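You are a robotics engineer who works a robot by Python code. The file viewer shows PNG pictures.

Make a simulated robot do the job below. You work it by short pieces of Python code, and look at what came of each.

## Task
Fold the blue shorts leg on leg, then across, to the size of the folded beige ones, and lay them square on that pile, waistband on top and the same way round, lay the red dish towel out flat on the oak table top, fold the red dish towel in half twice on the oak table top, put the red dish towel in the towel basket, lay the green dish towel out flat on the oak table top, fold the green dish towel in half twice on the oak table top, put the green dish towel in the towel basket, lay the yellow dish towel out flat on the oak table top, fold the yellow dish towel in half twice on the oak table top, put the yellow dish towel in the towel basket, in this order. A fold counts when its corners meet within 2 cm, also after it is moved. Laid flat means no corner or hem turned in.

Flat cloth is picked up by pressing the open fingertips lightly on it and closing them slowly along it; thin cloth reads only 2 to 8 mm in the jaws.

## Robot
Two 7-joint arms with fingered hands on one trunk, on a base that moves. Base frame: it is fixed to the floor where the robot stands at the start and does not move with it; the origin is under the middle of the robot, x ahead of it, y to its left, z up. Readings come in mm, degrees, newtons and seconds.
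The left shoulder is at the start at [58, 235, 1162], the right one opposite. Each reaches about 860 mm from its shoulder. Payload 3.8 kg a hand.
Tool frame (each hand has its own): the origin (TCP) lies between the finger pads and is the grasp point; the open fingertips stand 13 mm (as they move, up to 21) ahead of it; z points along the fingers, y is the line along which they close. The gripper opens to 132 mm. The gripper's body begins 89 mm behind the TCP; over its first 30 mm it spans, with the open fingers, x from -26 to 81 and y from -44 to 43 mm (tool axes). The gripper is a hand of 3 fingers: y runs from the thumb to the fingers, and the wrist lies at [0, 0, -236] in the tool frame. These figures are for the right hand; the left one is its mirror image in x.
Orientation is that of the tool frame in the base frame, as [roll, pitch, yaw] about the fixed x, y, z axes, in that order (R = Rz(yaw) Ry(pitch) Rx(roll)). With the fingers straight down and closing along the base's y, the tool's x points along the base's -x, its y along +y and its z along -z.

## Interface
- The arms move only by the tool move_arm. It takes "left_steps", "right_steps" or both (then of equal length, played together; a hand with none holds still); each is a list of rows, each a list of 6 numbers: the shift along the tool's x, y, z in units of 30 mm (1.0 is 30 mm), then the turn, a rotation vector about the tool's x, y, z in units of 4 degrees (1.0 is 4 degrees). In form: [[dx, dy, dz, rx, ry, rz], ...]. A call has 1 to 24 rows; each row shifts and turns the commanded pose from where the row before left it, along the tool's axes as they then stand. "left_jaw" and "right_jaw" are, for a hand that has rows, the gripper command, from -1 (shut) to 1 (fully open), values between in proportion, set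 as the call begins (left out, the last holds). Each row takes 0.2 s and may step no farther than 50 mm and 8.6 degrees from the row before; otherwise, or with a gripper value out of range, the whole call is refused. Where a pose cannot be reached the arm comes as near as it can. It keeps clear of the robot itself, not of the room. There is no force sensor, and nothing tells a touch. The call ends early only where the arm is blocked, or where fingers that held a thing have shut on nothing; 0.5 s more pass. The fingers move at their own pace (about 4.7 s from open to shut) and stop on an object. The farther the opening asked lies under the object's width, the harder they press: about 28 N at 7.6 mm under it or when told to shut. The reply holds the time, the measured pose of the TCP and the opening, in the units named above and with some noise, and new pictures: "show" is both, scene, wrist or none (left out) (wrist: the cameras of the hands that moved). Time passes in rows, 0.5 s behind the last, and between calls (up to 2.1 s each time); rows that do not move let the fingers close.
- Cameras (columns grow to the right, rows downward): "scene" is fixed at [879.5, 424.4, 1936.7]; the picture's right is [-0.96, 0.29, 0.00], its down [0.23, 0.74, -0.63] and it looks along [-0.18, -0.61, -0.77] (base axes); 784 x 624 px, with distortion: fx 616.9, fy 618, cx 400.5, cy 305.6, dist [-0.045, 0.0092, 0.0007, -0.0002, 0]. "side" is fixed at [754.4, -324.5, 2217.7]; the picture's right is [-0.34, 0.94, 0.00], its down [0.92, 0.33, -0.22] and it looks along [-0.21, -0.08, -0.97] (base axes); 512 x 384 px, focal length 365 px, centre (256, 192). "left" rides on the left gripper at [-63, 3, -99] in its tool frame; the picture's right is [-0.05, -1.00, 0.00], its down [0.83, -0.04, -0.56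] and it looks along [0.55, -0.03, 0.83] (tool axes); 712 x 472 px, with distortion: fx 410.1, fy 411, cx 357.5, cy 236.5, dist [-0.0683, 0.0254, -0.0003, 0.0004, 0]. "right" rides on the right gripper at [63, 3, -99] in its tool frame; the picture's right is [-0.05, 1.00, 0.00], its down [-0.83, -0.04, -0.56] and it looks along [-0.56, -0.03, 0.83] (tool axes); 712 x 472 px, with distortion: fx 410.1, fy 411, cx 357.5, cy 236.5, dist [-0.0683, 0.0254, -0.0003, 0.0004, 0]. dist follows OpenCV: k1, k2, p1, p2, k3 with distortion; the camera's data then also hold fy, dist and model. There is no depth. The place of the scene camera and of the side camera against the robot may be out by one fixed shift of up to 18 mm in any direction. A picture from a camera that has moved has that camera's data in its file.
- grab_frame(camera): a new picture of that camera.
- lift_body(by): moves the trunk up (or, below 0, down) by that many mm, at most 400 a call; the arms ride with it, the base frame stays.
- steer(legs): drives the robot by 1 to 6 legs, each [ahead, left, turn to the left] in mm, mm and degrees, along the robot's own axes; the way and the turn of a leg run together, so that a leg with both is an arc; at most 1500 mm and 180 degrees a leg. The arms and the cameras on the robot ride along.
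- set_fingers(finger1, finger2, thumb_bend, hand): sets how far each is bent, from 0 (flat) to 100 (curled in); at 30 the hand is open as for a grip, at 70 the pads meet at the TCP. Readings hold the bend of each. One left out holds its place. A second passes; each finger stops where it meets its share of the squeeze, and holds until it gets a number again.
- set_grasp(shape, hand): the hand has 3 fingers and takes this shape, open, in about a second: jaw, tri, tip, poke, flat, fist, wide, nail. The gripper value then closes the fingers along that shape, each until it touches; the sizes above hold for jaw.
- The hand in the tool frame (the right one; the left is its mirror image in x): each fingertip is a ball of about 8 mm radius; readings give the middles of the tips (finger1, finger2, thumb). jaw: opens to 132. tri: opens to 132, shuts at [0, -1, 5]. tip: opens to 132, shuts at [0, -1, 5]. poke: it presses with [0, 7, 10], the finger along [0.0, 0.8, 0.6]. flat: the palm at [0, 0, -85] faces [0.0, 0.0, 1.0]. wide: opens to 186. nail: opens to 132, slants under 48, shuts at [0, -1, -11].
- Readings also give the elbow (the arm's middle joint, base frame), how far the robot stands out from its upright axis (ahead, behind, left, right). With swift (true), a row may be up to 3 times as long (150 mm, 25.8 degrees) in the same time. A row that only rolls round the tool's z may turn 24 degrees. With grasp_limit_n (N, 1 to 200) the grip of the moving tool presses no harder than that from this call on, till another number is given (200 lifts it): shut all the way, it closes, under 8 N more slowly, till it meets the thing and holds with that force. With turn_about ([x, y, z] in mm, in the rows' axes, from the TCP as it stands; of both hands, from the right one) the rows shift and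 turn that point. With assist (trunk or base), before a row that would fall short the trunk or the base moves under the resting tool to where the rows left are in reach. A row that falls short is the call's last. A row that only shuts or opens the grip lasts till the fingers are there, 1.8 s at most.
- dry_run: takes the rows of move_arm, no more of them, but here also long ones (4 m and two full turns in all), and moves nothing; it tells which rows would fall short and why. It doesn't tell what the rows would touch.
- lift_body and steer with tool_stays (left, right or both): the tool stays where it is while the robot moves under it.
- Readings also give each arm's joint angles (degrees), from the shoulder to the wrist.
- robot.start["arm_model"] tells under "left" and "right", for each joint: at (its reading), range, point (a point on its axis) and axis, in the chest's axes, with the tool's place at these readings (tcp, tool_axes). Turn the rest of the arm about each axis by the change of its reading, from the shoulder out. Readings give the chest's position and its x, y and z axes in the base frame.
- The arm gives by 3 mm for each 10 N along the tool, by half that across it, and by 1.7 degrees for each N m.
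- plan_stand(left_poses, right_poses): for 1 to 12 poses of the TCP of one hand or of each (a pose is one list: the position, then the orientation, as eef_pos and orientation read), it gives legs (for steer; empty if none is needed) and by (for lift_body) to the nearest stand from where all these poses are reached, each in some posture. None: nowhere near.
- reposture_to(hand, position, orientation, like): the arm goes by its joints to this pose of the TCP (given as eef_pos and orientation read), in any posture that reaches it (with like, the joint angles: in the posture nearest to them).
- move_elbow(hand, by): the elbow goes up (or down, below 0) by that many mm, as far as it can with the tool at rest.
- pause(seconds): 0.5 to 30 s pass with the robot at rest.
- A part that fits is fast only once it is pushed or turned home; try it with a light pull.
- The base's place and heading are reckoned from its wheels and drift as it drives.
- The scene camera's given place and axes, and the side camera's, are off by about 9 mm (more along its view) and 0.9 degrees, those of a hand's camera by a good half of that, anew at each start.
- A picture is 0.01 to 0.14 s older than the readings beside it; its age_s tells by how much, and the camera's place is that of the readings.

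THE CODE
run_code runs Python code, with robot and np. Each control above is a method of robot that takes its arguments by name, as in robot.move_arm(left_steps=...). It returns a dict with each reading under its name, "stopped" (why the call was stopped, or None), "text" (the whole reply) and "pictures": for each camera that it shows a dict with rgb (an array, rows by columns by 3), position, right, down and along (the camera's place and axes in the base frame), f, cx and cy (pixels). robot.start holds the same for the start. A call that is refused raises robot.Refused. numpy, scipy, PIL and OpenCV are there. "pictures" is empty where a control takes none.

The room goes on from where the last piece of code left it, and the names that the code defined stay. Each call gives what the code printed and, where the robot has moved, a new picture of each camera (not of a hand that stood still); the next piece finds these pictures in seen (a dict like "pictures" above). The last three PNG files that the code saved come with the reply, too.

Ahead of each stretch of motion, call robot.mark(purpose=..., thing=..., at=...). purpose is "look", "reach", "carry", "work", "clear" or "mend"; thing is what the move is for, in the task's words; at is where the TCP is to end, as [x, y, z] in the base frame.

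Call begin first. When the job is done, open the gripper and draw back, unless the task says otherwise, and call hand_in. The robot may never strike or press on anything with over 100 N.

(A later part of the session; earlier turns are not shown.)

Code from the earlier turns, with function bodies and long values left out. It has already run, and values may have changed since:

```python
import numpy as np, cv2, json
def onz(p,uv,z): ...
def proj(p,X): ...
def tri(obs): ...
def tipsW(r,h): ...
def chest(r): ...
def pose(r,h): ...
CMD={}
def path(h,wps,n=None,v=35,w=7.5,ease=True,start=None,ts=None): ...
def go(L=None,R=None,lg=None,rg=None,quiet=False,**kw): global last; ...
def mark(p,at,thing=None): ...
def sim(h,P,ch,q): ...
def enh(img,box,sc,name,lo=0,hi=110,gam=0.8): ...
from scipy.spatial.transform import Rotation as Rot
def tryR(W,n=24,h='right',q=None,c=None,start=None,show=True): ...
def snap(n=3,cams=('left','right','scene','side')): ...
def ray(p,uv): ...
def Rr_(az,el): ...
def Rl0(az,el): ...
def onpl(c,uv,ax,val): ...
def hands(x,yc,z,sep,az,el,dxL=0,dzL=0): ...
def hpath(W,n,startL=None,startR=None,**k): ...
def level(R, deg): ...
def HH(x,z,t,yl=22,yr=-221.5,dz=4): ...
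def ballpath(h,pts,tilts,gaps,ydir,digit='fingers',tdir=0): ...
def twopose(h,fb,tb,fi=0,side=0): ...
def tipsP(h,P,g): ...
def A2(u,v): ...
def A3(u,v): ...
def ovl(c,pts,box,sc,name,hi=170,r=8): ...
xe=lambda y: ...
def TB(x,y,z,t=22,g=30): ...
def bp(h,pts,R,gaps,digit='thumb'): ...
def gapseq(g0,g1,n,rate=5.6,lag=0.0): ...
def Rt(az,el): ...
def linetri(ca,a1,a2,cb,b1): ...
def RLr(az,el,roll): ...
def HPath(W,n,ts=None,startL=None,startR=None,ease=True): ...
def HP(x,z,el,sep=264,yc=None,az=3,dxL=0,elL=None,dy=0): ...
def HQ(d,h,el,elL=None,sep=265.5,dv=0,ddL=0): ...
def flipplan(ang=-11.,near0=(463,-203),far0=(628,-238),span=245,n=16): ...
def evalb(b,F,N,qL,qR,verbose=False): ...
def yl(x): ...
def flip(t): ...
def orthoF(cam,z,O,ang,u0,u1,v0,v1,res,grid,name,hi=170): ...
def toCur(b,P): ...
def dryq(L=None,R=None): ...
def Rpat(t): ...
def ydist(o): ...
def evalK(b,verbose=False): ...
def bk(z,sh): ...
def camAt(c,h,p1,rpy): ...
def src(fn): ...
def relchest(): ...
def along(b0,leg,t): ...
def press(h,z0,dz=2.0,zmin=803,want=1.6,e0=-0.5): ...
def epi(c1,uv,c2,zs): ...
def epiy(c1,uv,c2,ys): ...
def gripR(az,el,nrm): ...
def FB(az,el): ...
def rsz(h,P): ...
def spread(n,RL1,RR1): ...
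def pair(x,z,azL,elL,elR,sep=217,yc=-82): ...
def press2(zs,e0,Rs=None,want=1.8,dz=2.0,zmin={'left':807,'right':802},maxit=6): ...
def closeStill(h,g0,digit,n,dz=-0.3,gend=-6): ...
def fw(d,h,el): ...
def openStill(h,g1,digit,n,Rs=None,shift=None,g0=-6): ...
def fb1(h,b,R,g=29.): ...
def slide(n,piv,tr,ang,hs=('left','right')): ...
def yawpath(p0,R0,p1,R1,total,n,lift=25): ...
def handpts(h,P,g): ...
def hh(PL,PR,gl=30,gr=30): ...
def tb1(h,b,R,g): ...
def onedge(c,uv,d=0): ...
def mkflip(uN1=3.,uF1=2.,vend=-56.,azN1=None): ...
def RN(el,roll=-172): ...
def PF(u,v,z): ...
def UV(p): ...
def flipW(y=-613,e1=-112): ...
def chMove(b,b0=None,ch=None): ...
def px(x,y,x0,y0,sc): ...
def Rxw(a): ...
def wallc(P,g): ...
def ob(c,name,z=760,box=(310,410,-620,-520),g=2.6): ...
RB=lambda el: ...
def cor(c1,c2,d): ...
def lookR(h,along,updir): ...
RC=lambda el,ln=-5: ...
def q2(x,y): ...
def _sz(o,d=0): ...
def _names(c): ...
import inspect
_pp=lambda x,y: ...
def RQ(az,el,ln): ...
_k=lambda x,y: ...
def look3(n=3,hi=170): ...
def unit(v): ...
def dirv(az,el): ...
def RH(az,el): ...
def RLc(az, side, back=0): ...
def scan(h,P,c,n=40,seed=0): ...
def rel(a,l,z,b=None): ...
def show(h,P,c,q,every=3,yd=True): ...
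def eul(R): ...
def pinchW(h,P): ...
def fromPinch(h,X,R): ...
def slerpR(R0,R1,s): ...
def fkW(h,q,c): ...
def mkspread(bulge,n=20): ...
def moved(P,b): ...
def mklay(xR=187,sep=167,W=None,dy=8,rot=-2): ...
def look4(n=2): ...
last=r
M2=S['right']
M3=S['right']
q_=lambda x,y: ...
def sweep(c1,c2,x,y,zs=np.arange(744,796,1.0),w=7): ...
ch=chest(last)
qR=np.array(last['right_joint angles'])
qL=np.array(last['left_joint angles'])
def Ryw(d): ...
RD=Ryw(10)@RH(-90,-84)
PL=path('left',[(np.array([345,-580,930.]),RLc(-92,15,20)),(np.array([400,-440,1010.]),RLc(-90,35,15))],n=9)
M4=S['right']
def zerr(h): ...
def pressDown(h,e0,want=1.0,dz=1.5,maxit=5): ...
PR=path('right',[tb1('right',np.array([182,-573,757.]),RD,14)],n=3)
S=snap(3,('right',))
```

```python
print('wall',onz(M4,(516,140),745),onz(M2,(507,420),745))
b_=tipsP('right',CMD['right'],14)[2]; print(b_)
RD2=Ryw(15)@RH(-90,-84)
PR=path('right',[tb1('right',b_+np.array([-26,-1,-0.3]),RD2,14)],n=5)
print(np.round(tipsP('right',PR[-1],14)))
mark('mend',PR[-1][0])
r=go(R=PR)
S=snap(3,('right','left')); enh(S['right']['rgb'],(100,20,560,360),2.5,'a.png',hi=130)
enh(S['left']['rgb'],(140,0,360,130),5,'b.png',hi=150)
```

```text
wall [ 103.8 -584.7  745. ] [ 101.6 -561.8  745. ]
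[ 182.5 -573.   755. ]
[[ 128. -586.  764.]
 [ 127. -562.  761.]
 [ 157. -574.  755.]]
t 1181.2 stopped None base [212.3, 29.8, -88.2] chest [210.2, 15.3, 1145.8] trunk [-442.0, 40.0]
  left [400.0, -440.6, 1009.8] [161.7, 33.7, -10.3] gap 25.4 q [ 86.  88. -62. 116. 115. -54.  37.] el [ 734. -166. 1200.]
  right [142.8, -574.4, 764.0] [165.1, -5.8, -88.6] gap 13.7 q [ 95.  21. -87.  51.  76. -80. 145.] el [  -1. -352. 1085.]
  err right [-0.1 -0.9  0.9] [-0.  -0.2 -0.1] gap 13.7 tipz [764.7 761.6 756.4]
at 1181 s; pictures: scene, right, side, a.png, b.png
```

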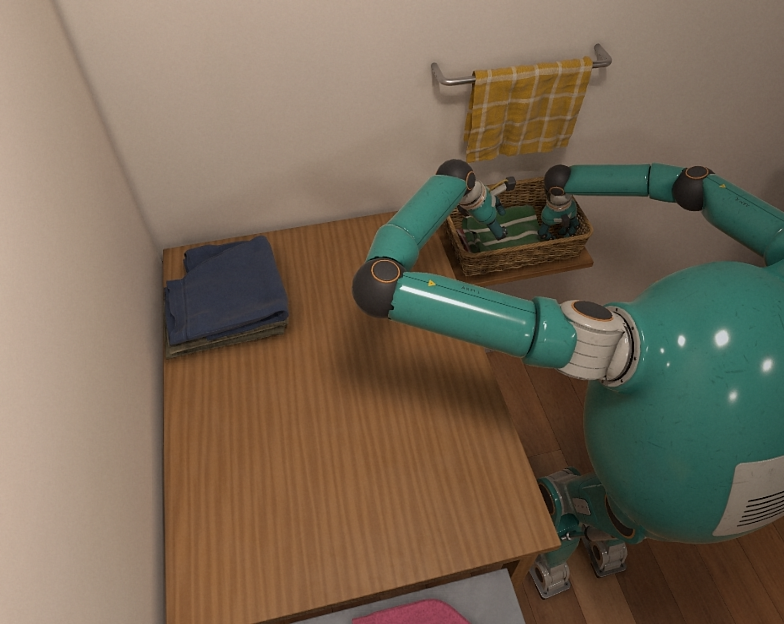

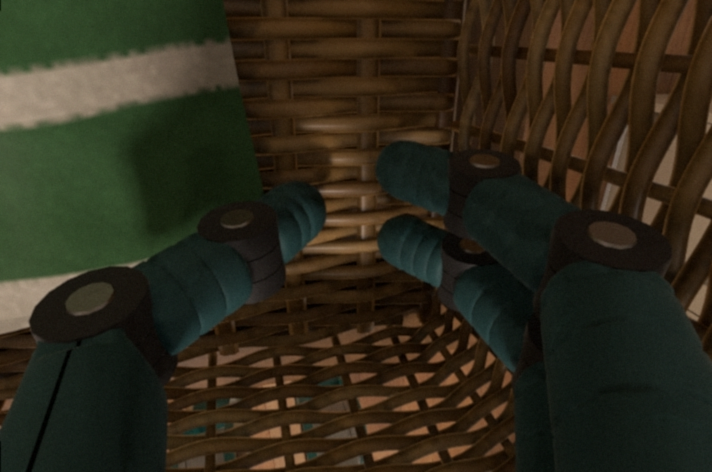

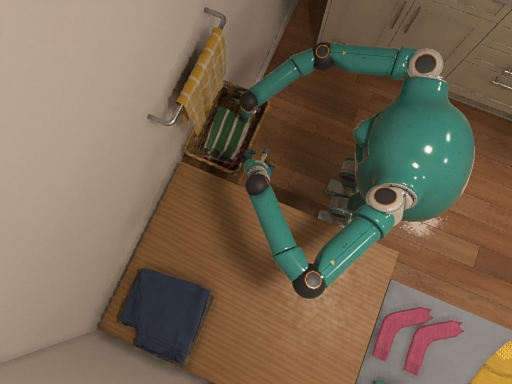

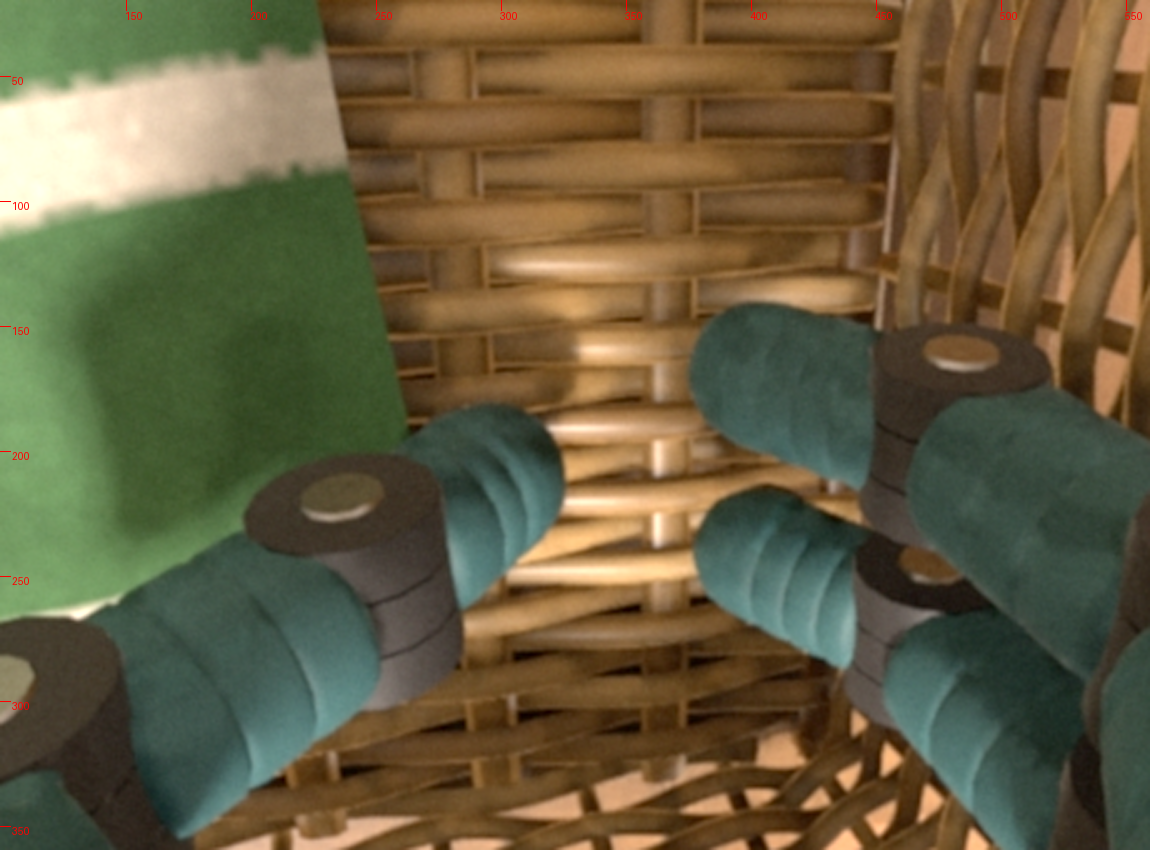

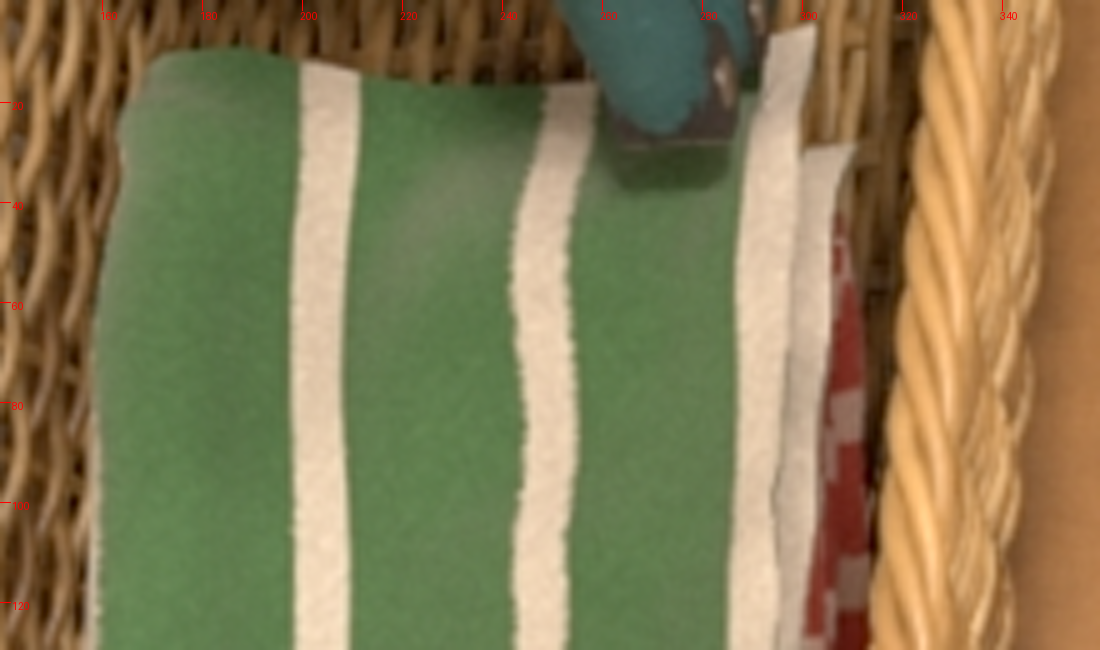

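```python
print(onz(S['right'],(100+405/2.5,20+425/2.5),747))
B=[(158,-574,762),(170,-575,765),(181,-575,763),(182,-575,757.5),(182,-575,755.2),(182,-575,755.2),(178,-575,755),(173,-575,754.8),(168,-575,754.8),(164,-575,754.8),(163,-575,754.8)]
PR=[tb1('right',np.array(b,float),RD2,14) for b in B]
mark('mend',PR[-1][0])
r=go(R=PR)
S=snap(3,('right','left')); enh(S['right']['rgb'],(100,20,560,360),2.5,'a.png',hi=130)
enh(S['left']['rgb'],(140,0,360,130),5,'b.png',hi=150)
```

```text
[ 165.  -579.7  747. ]
t 1183.8 stopped None base [212.3, 29.8, -88.2] chest [210.1, 15.7, 1146.5] trunk [-442.0, 40.0]
  left [399.9, -440.7, 1009.5] [161.7, 33.7, -10.3] gap 25.4 q [ 86.  88. -62. 115. 115. -54.  37.] el [ 734. -166. 1200.]
  right [149.1, -575.3, 764.0] [165.1, -5.8, -88.6] gap 13.7 q [ 95.  20. -88.  49.  77. -80. 144.] el [   8. -351. 1086.]
  err right [-0.3 -0.8  0.8] [-0.  -0.2 -0.1] gap 13.7 tipz [764.7 761.6 756.4]
at 1184 s; pictures: scene, right, side, a.png, b.png
```

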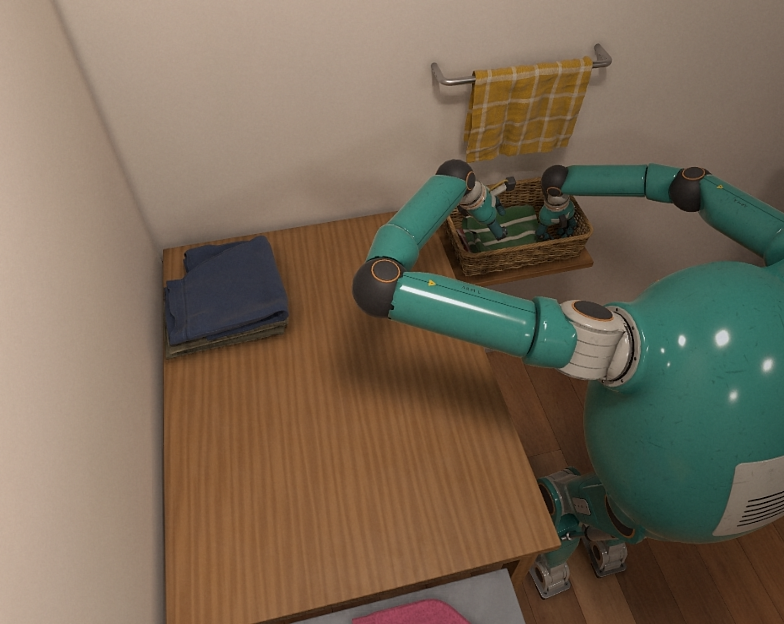

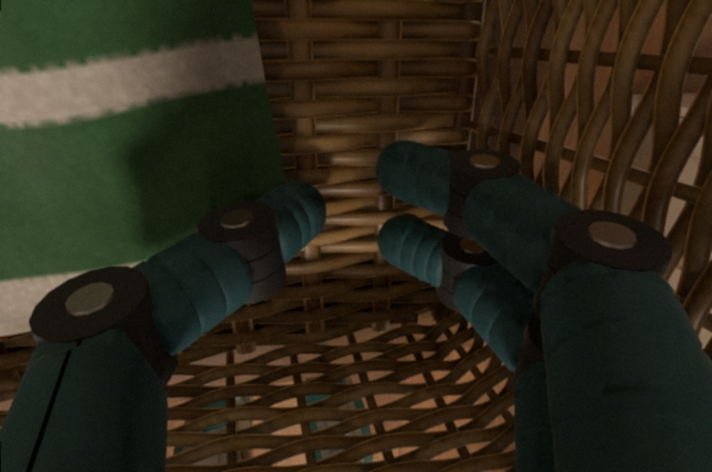

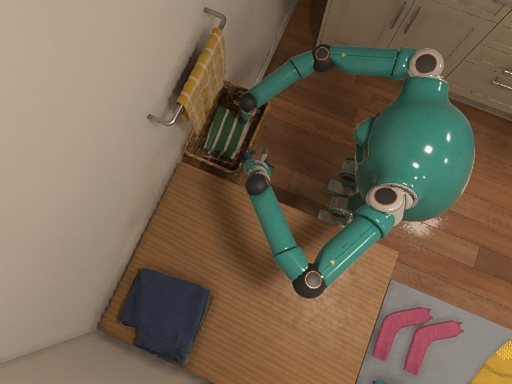

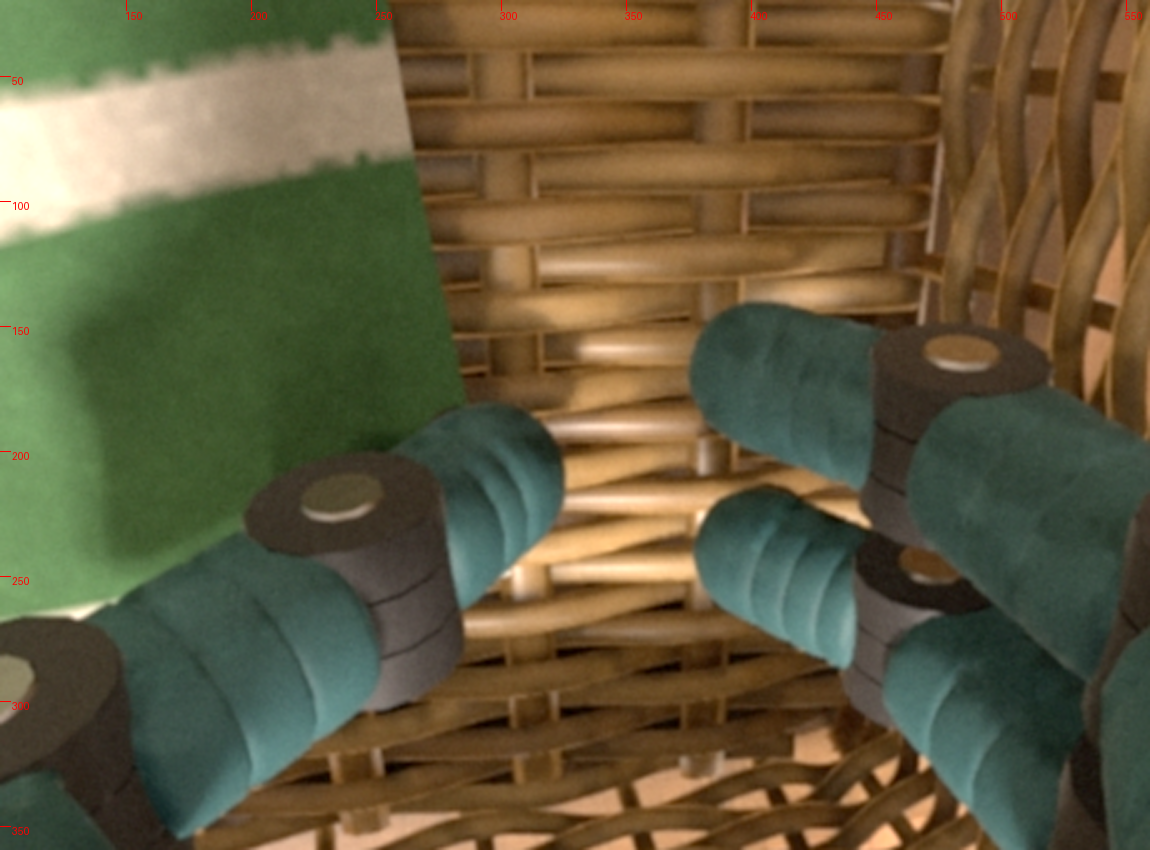

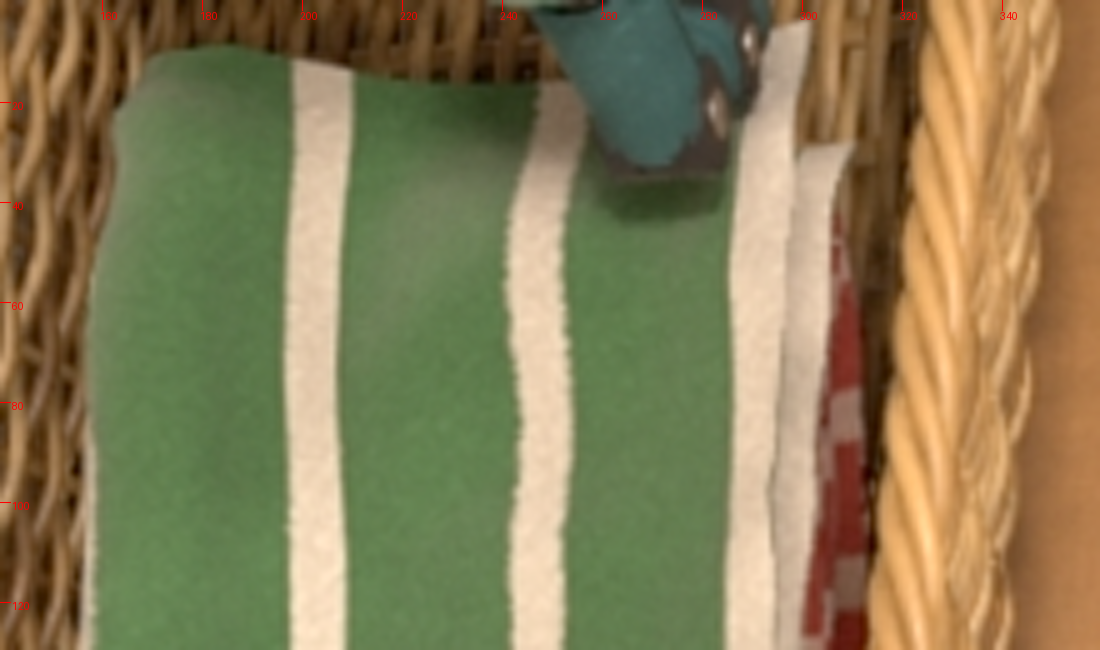

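```python
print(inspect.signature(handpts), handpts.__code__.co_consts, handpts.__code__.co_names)
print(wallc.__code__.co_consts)
x=handpts('right',CMD['right'],14) if len(inspect.signature(handpts).parameters)>=3 else None
print(x)
```

```text
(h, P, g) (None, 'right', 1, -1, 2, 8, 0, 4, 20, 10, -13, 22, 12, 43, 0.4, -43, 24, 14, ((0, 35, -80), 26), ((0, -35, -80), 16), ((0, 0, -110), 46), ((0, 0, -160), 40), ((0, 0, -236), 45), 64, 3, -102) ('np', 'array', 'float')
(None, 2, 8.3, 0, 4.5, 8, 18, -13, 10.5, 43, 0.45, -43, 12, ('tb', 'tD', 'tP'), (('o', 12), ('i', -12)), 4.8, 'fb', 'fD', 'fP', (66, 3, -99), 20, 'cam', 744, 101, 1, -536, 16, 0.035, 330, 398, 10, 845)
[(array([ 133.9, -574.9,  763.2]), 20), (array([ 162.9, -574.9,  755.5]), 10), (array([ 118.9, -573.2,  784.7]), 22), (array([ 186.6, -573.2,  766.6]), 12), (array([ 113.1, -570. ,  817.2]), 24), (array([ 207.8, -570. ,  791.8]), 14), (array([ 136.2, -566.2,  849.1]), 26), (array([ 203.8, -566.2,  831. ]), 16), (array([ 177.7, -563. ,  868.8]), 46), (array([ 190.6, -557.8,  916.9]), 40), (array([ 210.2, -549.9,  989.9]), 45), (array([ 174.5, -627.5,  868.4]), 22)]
at 1184 s; pictures: none, as the robot has not moved
```

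```python
def digs(h,P,g):
    sx=1 if h=='right' else -1; p,R=P; o={}
    for n,x,s in (('t',0,-1),('f1',12*sx,1),('f2',-12*sx,1)):
        o[n+'b']=(p+R@np.array([x,s*(g/2+8.3),4.5]),8); o[n+'D']=(p+R@np.array([x,s*(g/2+18),-13]),10.5); o[n+'P']=(p+R@np.array([x,s*(43+0.45*g/2),-43]),12)
        o[n+'M']=(p+R@np.array([x,s*36,-85]),14)
    o['cam']=(p+R@np.array([68*sx,3,-102]),20); o['box']=(p+R@np.array([-60*sx,0,-125]),22)
    return o
BK=dict(x0=(102,97),x1=(411,420),y0=(-706,-720),y1=(-528,-503))
def bclear(h,P,g):
    w=(1e9,'')
    for k,(c,r_) in digs(h,P,g).items():
        t=np.clip((c[2]-745)/100,0,1); L={n:a+(b-a)*t for n,(a,b) in BK.items()}
        d=min(c[0]-L['x0'],L['x1']-c[0],c[1]-L['y0'],L['y1']-c[1])
        if c[2]>845: d=np.hypot(c[2]-845,d if d>0 else (0 if d>-14 else d+14))
        if d-r_<w[0]: w=(round(float(d-r_)),k)
    return w
def atball(h,name,X,R,g):
    c=digs(h,(np.zeros(3),R),g)[name][0]; return (np.array(X,float)-c,R)
def RP(el,lean): return Ryw(-lean)@RH(-90,el)
for X,el,ln,g in (((159,-668,785),-62,16,48),((159,-668,759),-62,16,48),((177,-666,759),-62,24,48),((177,-620,759),-74,25,40),((176,-562,759),-86,25,28)):
    P=atball('right','f2b',X,RP(el,ln),g); D=digs('right',P,g)
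    print(bclear('right',P,g),{k:np.round(D[k][0]).tolist() for k in ('tb','f1b','f2b','cam')})
    x=sim('right',[P]*2,chest(last),np.array(last['right_joint angles']))[-1]; print('   ',round(x[0],1),np.round(x[1]),round(ydist(x)))
```

```text
(14, 'f1P') {'tb': [220.0, -679.0, 808.0], 'f1b': [156.0, -689.0, 796.0], 'f2b': [159.0, -668.0, 785.0], 'cam': [151.0, -689.0, 920.0]}
    0.1 [ 90.  31. -79.  58.  70. -46. 149.] 50
(12, 'f1b') {'tb': [220.0, -679.0, 782.0], 'f1b': [156.0, -689.0, 770.0], 'f2b': [159.0, -668.0, 759.0], 'cam': [151.0, -689.0, 894.0]}
    0.2 [ 88.  29. -80.  54.  70. -44. 148.] 63
(14, 'f1b') {'tb': [234.0, -677.0, 790.0], 'f1b': [172.0, -687.0, 769.0], 'f2b': [177.0, -666.0, 759.0], 'cam': [150.0, -687.0, 891.0]}
    0.1 [ 86.  30. -76.  56.  73. -39. 146.] 66
(20, 'f1M') {'tb': [227.0, -632.0, 786.0], 'f1b': [174.0, -643.0, 765.0], 'f2b': [177.0, -620.0, 759.0], 'cam': [147.0, -668.0, 882.0]}
    0.1 [ 84.  33. -72.  58.  85. -49. 135.] 72
(14, 'f1M') {'tb': [216.0, -574.0, 779.0], 'f1b': [175.0, -586.0, 761.0], 'f2b': [176.0, -562.0, 759.0], 'cam': [146.0, -634.0, 869.0]}
    0.1 [ 83.  35. -70.  63.  93. -58. 131.] 85
at 1184 s; pictures: none, as the robot has not moved
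```

```python
ch=chest(last); qR=np.array(last['right_joint angles'])
p0,R0=CMD['right']
PR=path('right',[(p0+np.array([8,-3,16]),R0),atball('right','f2b',(158,-630,800),RP(-70,4),48),atball('right','f2b',(158,-666,792),RP(-62,16),48)],n=10)
print([bclear('right',P,min(48,14+5.6*(i+1))) for i,P in enumerate(PR)], rsz('right',PR))
mark('mend',PR[-1][0])
r=go(R=PR,rg=48)
S=snap(4,('right','left')); M5=S['right']; enh(M5['rgb'],(0,0,712,472),1.7,'a.png',hi=130)
print(np.round(tipsW(last,'right'),1),M5['position'])
```

```text
[(9, 'f2P'), (15, 'f2P'), (19, 'f2P'), (23, 'f2P'), (25, 'f2P'), (25, 'f1P'), (22, 'f1P'), (19, 'f1P'), (16, 'f1P'), (13, 'f1P')] ([12, 16, 16, 17, 17, 15, 12, 11, 11, 6], [0.0, 3.1, 4.7, 4.7, 4.7, 4.7, 4.6, 4.7, 4.7, 2.3])
t 1186.4 stopped None base [212.3, 29.8, -88.2] chest [210.2, 15.7, 1146.4] trunk [-442.0, 40.0]
  left [400.1, -440.6, 1009.8] [161.7, 33.7, -10.3] gap 25.4 q [ 86.  88. -62. 116. 115. -54.  37.] el [ 734. -166. 1200.]
  right [185.4, -675.4, 811.1] [-162.1, -26.8, -98.4] gap 47.2 q [ 90.  32. -78.  59.  70. -47. 149.] el [ -67. -349. 1084.]
  err right [-1.  -0.9  1. ] [ 0.   0.1 -0.1] gap 47.2 tipz [804.  791.  817.5]
[[ 154.9 -688.2  804. ]
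 [ 157.  -668.3  791. ]
 [ 217.9 -677.3  817.5]] [ 149.2 -681.7  917.5]
at 1186 s; pictures: scene, right, side, a.png
```

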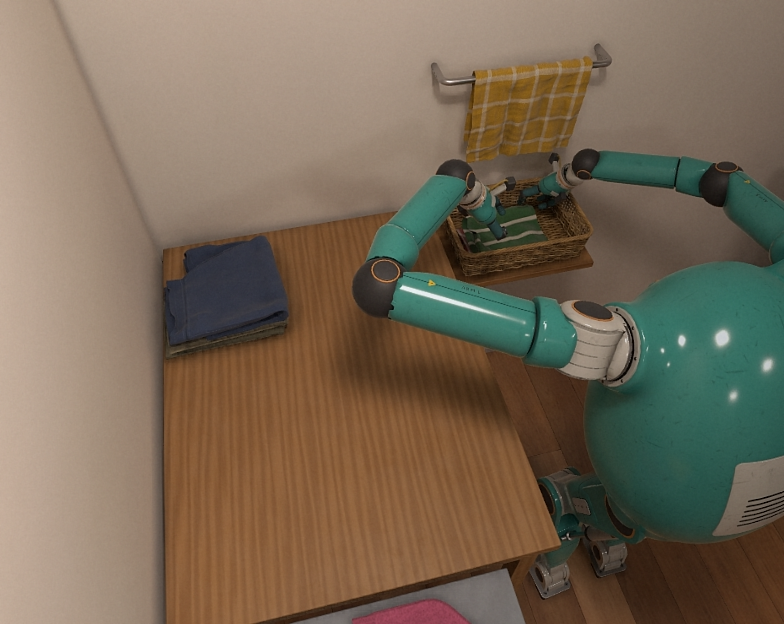

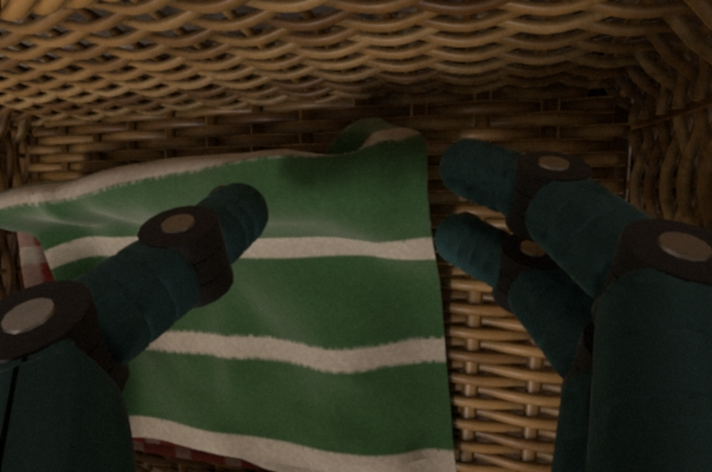

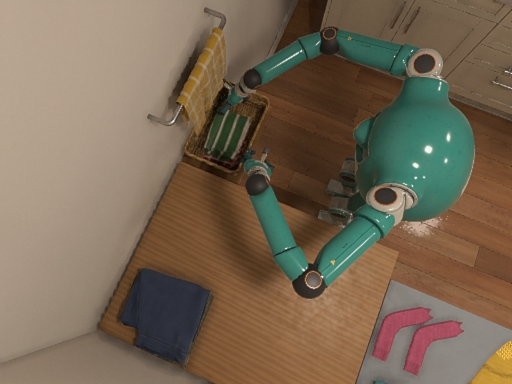

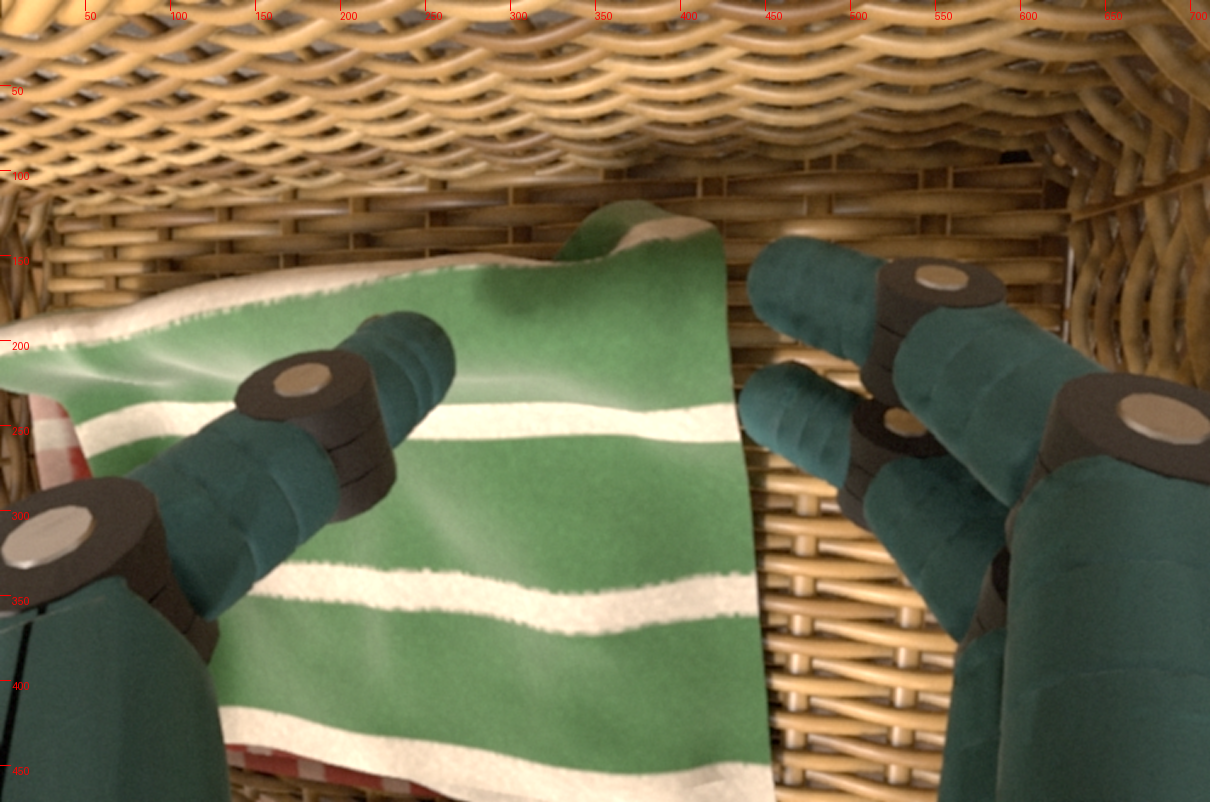

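```python
print(onz(M5,(737/1.7,420/1.7),764),onz(M5,(725/1.7,300/1.7),773),onz(M5,(757/1.7,595/1.7),749),onz(M5,(770/1.7,770/1.7),747))
PR=path('right',[atball('right','f2b',(158,-667,766),RP(-63,16),48),atball('right','f2b',(163,-667,758.5),RP(-65,18),48),atball('right','f2b',(181,-665,758.5),RP(-66,24),48)],n=8,ts=[0.4,0.6,1])
print([bclear('right',P,48) for P in PR])
mark('mend',PR[-1][0])
r=go(R=PR)
S=snap(3,('right','left')); enh(S['right']['rgb'],(100,20,620,420),2.2,'a.png',hi=130)
enh(S['left']['rgb'],(140,0,360,130),5,'b.png',hi=150)
print(np.round(tipsW(last,'right'),1))
```

```text
[ 168.7 -661.8  764. ] [ 169.6 -687.7  773. ] [ 166.1 -616.3  749. ] [ 163.  -568.4  747. ]
[(13, 'f1P'), (12, 'f1P'), (12, 'f1P'), (13, 'f1P'), (12, 'f1b'), (13, 'f1b'), (14, 'f1b'), (14, 'f1b')]
t 1188.4 stopped None base [212.3, 29.8, -88.2] chest [210.1, 15.7, 1146.4] trunk [-442.0, 40.0]
  left [400.0, -440.6, 1009.8] [161.7, 33.7, -10.3] gap 25.4 q [ 86.  88. -62. 116. 115. -54.  37.] el [ 734. -166. 1200.]
  right [206.9, -674.8, 780.8] [-154.0, -21.8, -100.2] gap 47.2 q [ 86.  27. -72.  49.  79. -43. 136.] el [ -49. -343. 1053.]
  err right [ 0.  -0.7  0.9] [ 0.  -0.   0.1] gap 47.2 tipz [768.6 757.4 791.6]
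[[ 178.1 -687.8  768.6]
 [ 181.4 -667.   757.4]
 [ 238.2 -676.4  791.6]]
at 1188 s; pictures: scene, right, side, a.png, b.png
```

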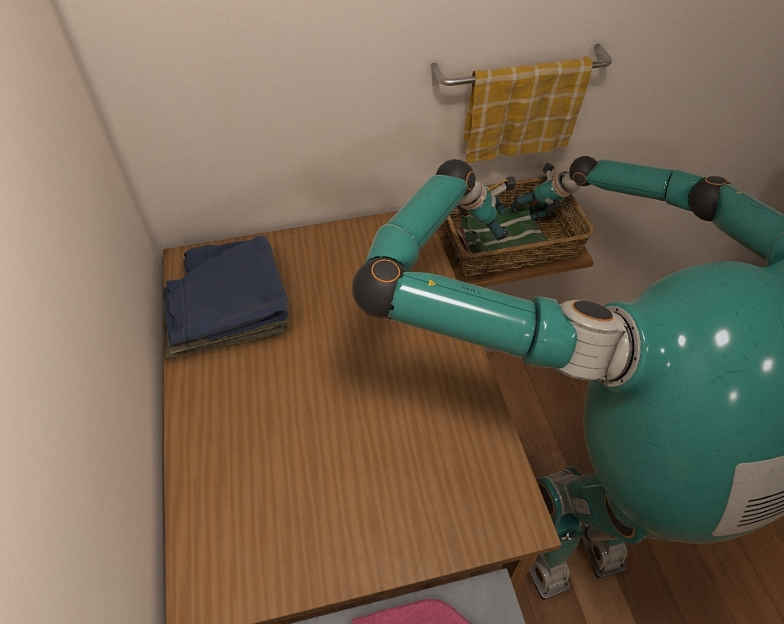

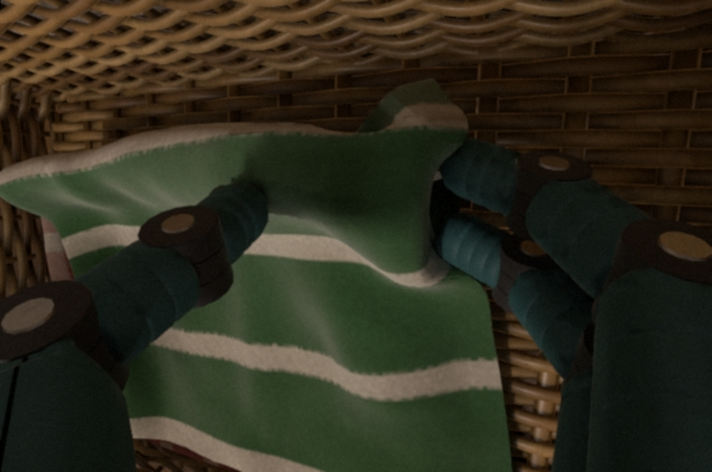

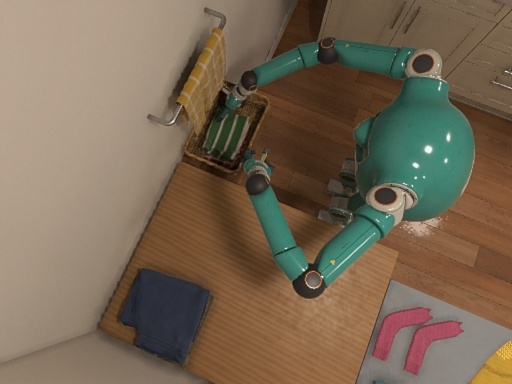

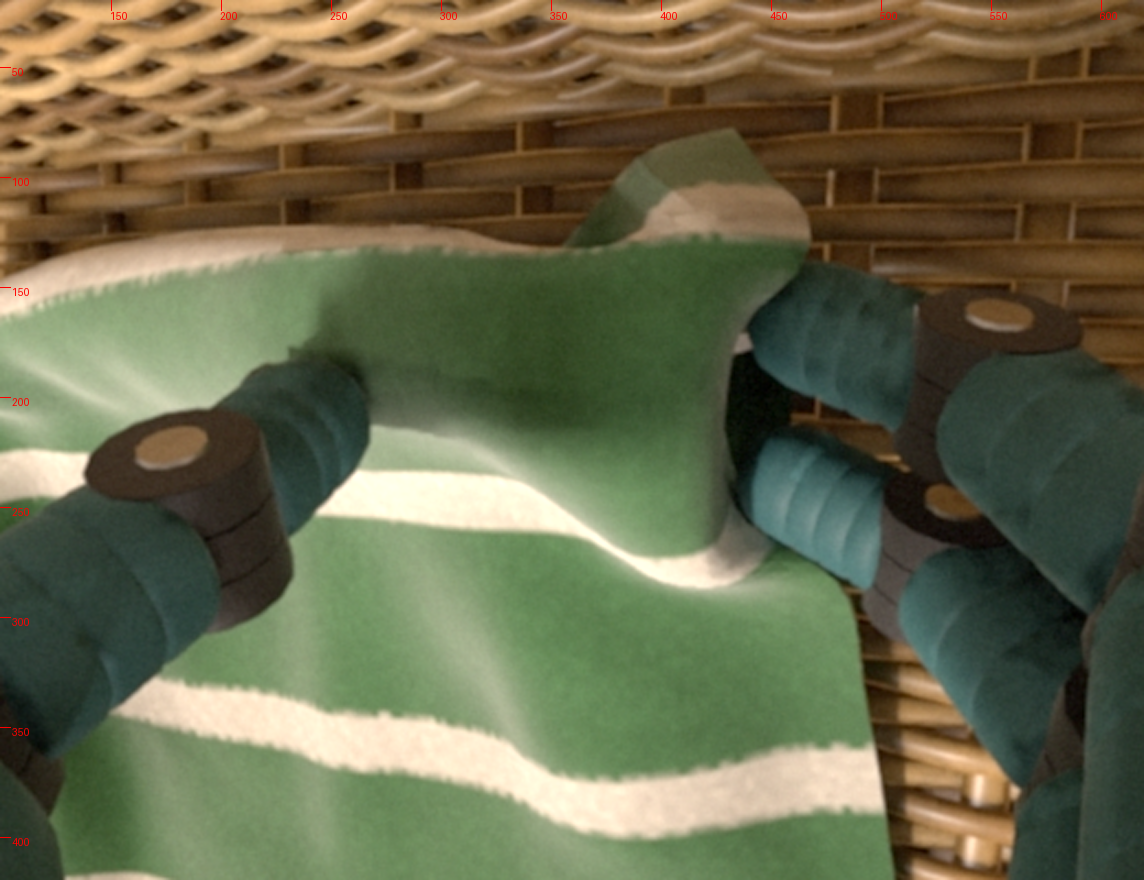

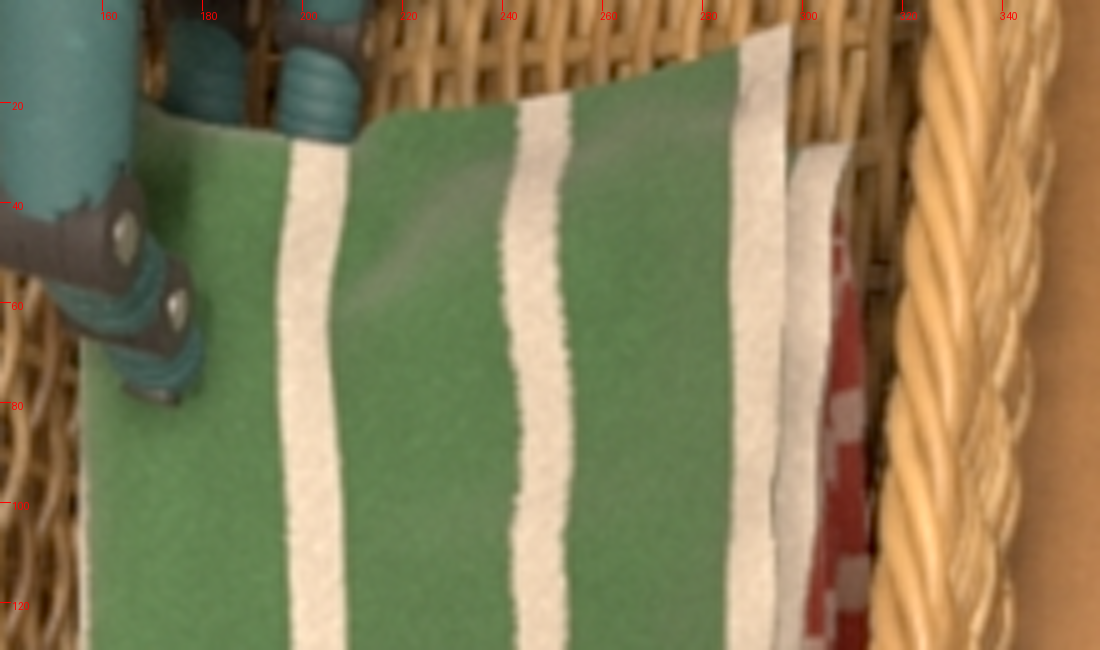

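```python
gs=gapseq(47,-8,11)
PR=[]
for i,g in enumerate(gs):
    s=min(1,(i+1)/5)
    PR.append(atball('right','f2b',(181-1*s,-665,758.5+4*s),RP(-66-4*s,24+5*s),max(g,0)))
print([bclear('right',P,max(g,0)) for P,g in zip(PR,gs)]); print([np.round(digs('right',P,max(g,0))['tb'][0]).tolist() for P,g in zip(PR,gs)])
mark('mend',PR[-1][0])
r=go(R=PR,rg=-8)
print(last['right_fingertips'])
S=snap(3,('right','left')); enh(S['right']['rgb'],(100,20,620,420),2.2,'a.png',hi=130)
enh(S['left']['rgb'],(140,0,360,130),5,'b.png',hi=150)
```

```text
[(14, 'f1b'), (14, 'f1b'), (14, 'f1b'), (12, 'f1M'), (8, 'f1M'), (5, 'f1M'), (3, 'f1M'), (0, 'f1M'), (-1, 'f1M'), (-1, 'f1M'), (-1, 'f1M')]
[[231.0, -676.0, 788.0], [226.0, -676.0, 787.0], [220.0, -676.0, 786.0], [215.0, -676.0, 785.0], [209.0, -676.0, 783.0], [204.0, -676.0, 781.0], [199.0, -676.0, 778.0], [194.0, -676.0, 775.0], [193.0, -676.0, 774.0], [193.0, -676.0, 774.0], [193.0, -676.0, 774.0]]
t 1191.1 stopped None base [212.3, 29.8, -88.2] chest [210.1, 15.7, 1146.4] trunk [-442.0, 40.0]
  left [400.0, -440.6, 1009.8] [161.7, 33.7, -10.3] gap 25.4 q [ 86.  88. -62. 116. 115. -54.  37.] el [ 734. -166. 1200.]
  right [183.3, -675.1, 774.6] [-149.7, -17.4, -100.3] gap 0.0 q [ 83.  28. -66.  44.  89. -45. 122.] el [ -60. -338. 1042.]
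  err right [ 0.1 -0.4  0.8] [ 0.   0.2 -0.4] gap 0.0 tipz [772.5 764.4 773.5]
[[11.4, 2.6, 5.2], [-12.8, 3.8, 5.5], [0.3, -6.8, 5.4]]
at 1191 s; pictures: scene, right, side, a.png, b.png
```

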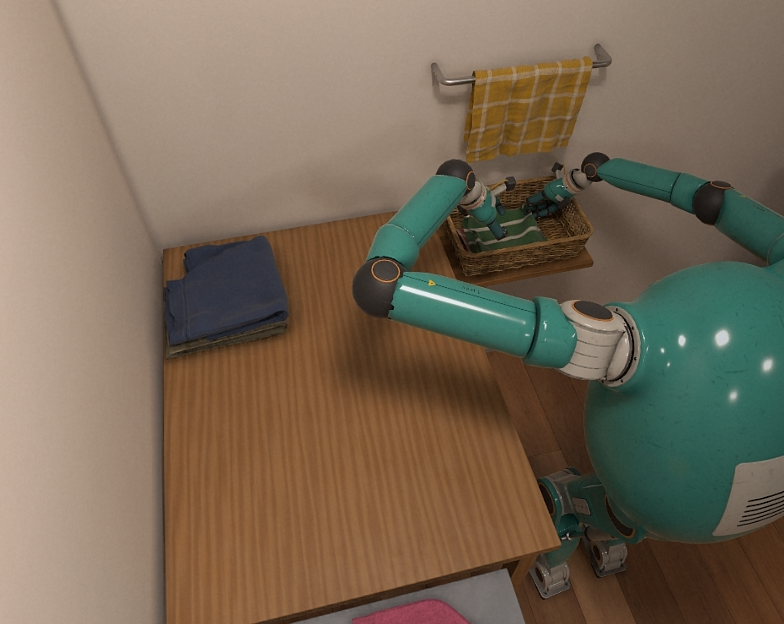

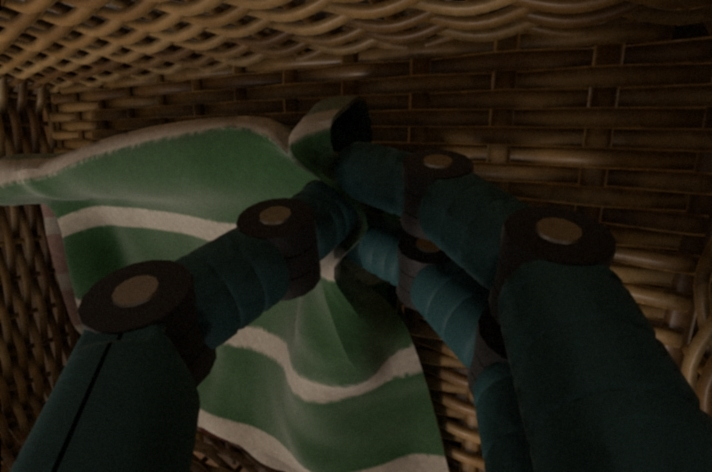

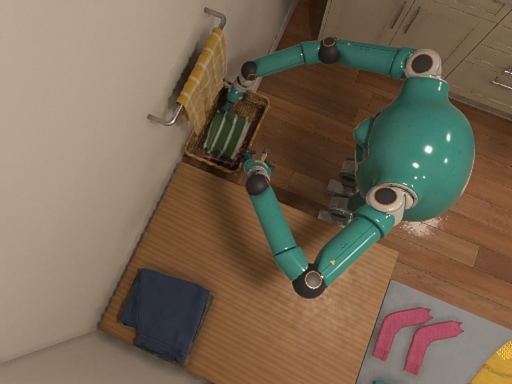

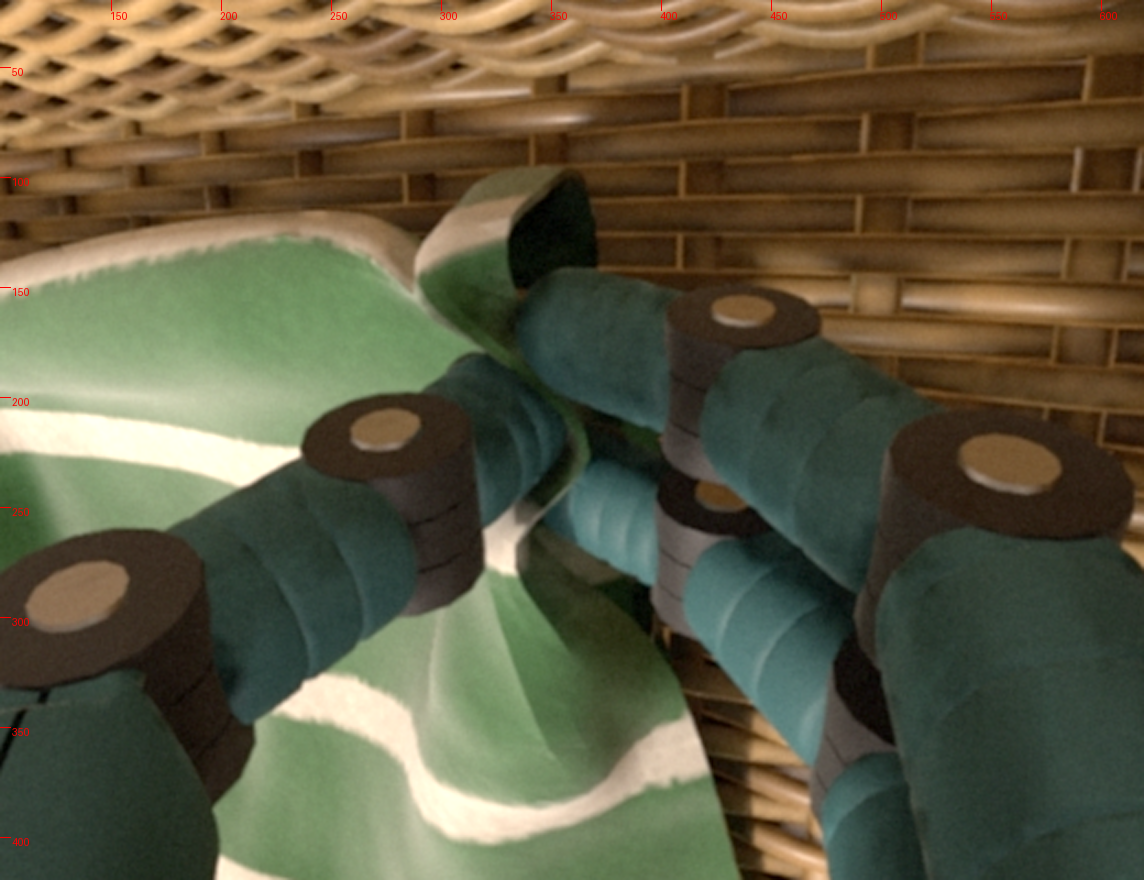

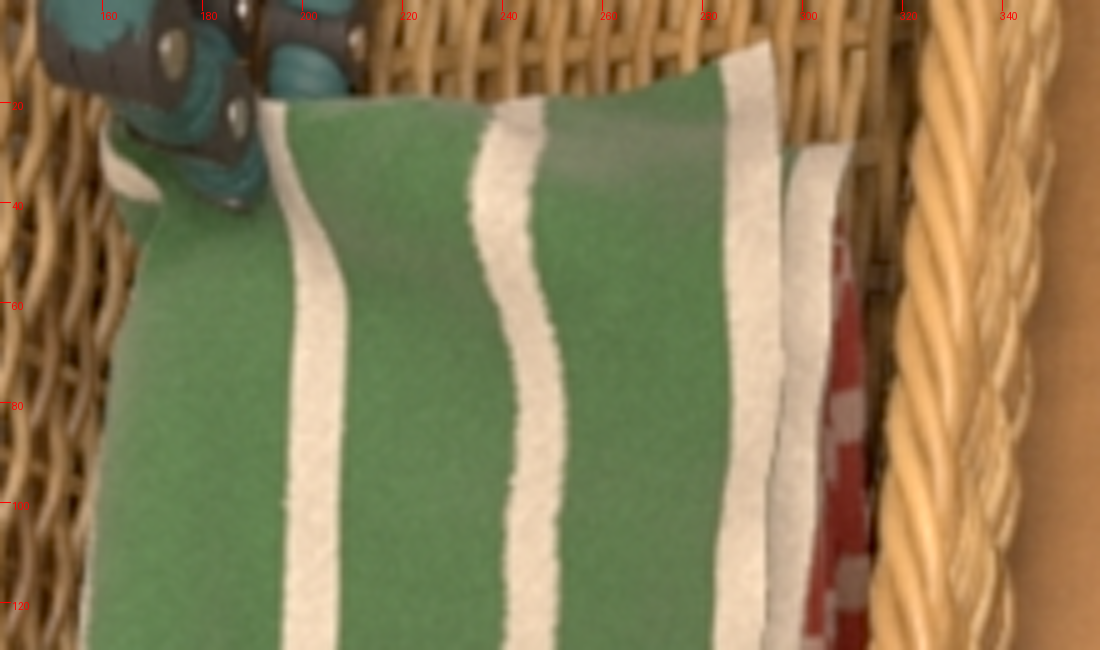

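```python
ch=chest(last); qR=np.array(last['right_joint angles']); qL=np.array(last['left_joint angles'])
PR=path('right',[(np.array([200,-650,815.]),RP(-68,18)),(np.array([235,-605,900.]),RH(-62,-66)),(np.array([265,-590,1020.]),RH(-35,-68)),(np.array([262,-570,1160.]),Rt(-95,-66)),(np.array([240,-530,1300.]),Rt(-80,-45))],n=24)
print(rsz('right',PR)); print([bclear('right',P,0)[0] for P in PR[:8]])
print([np.round(digs('right',P,0)['cam'][0][1:]).tolist() for P in PR[:12]])
oR=show('right',PR,ch,qR,3)
PL=path('left',[(np.array([470,-450,1070.]),RLc(-85,60,8)),(np.array([490,-470,1130.]),RLc(-70,84,0))],n=24)
oL=show('left',PL,ch,qL,4); print(hh(PL,PR,40,0))
```

```text
([15, 28, 23, 20, 18, 18, 19, 22, 28, 31, 31, 27, 23, 21, 20, 20, 21, 23, 25, 27, 29, 30, 32, 16], [3.1, 6.2, 5.5, 6.2, 6.2, 6.2, 6.2, 6.0, 6.2, 6.2, 6.2, 6.1, 6.2, 6.2, 6.2, 6.2, 6.2, 6.2, 5.0, 5.1, 5.1, 5.1, 5.1, 2.5])
[8, 33, 44, 54, 67, 82, 98, 103]
[[-695.0, 892.0], [-679.0, 921.0], [-668.0, 943.0], [-658.0, 961.0], [-648.0, 977.0], [-638.0, 992.0], [-629.0, 1010.0], [-623.0, 1030.0], [-618.0, 1056.0], [-615.0, 1086.0], [-611.0, 1116.0], [-606.0, 1142.0]]
r 2 0.1 [ 91.  33. -76.  64.  75. -54. 144.] el [ -71. -351. 1093.] tcp [ 205. -642.  828.] 56 (158, 350, 163)
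r 5 0.1 [ 98.  35. -78.  72.  75. -61. 135.] el [ -67. -356. 1128.] tcp [ 225. -615.  872.] 63 (146, 345, 190)
r 8 0.1 [104.  35. -76.  73.  82. -67. 118.] el [ -58. -358. 1165.] tcp [ 247. -599.  936.] 54 (125, 343, 197)
r 11 0.1 [110.  34. -70.  66.  93. -75.  93.] el [ -41. -357. 1203.] tcp [ 265. -590. 1022.] 55 (111, 346, 182)
r 14 0.2 [120.  31. -73.  63.  92. -85.  81.] el [  -9. -347. 1252.] tcp [ 264. -581. 1086.] 64 (163, 357, 209)
r 17 0.1 [129.  28. -76.  60.  89. -93.  69.] el [  18. -330. 1294.] tcp [ 262. -572. 1150.] 73 (225, 376, 245)
r 20 0.1 [134.  36. -74.  73.  85. -91.  66.] el [ -19. -313. 1333.] tcp [ 254. -553. 1227.] 94 (305, 391, 304)
r 23 0.0 [139.  44. -71.  83.  83. -89.  63.] el [ -58. -292. 1360.] tcp [ 240. -530. 1300.] 141 (368, 409, 356)
l 3 0.1 [ 80.  92. -58. 110. 131. -55.  23.] el [ 745. -143. 1201.] tcp [ 429. -442. 1030.] 208 (291, 601, 344)
l 7 0.1 [ 75.  94. -55. 102. 146. -59.  11.] el [ 750. -129. 1199.] tcp [ 456. -446. 1052.] 211 (308, 615, 337)
l 11 0.1 [ 70.  94. -51.  96. 156. -63.   5.] el [ 753. -125. 1191.] tcp [ 472. -451. 1073.] 212 (324, 619, 332)
l 15 0.2 [ 59.  94. -40.  95. 163. -61.   4.] el [ 758. -113. 1179.] tcp [ 481. -456. 1094.] 211 (343, 632, 342)
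l 19 0.1 [ 44.  89. -22.  95. 163. -59.   9.] el [ 763. -103. 1145.] tcp [ 488. -463. 1113.] 207 (359, 641, 351)
l 23 0.1 [ 37.  85. -11.  96. 163. -56.  14.] el [ 763.  -98. 1117.] tcp [ 490. -470. 1130.] 202 (366, 647, 358)
[268, 238, 226, 220, 213, 206, 199, 193, 186, 175, 169, 169, 170, 173, 177, 178, 177, 179, 187, 203, 222, 244, 261, 270]
at 1191 s; pictures: none, as the robot has not moved
```

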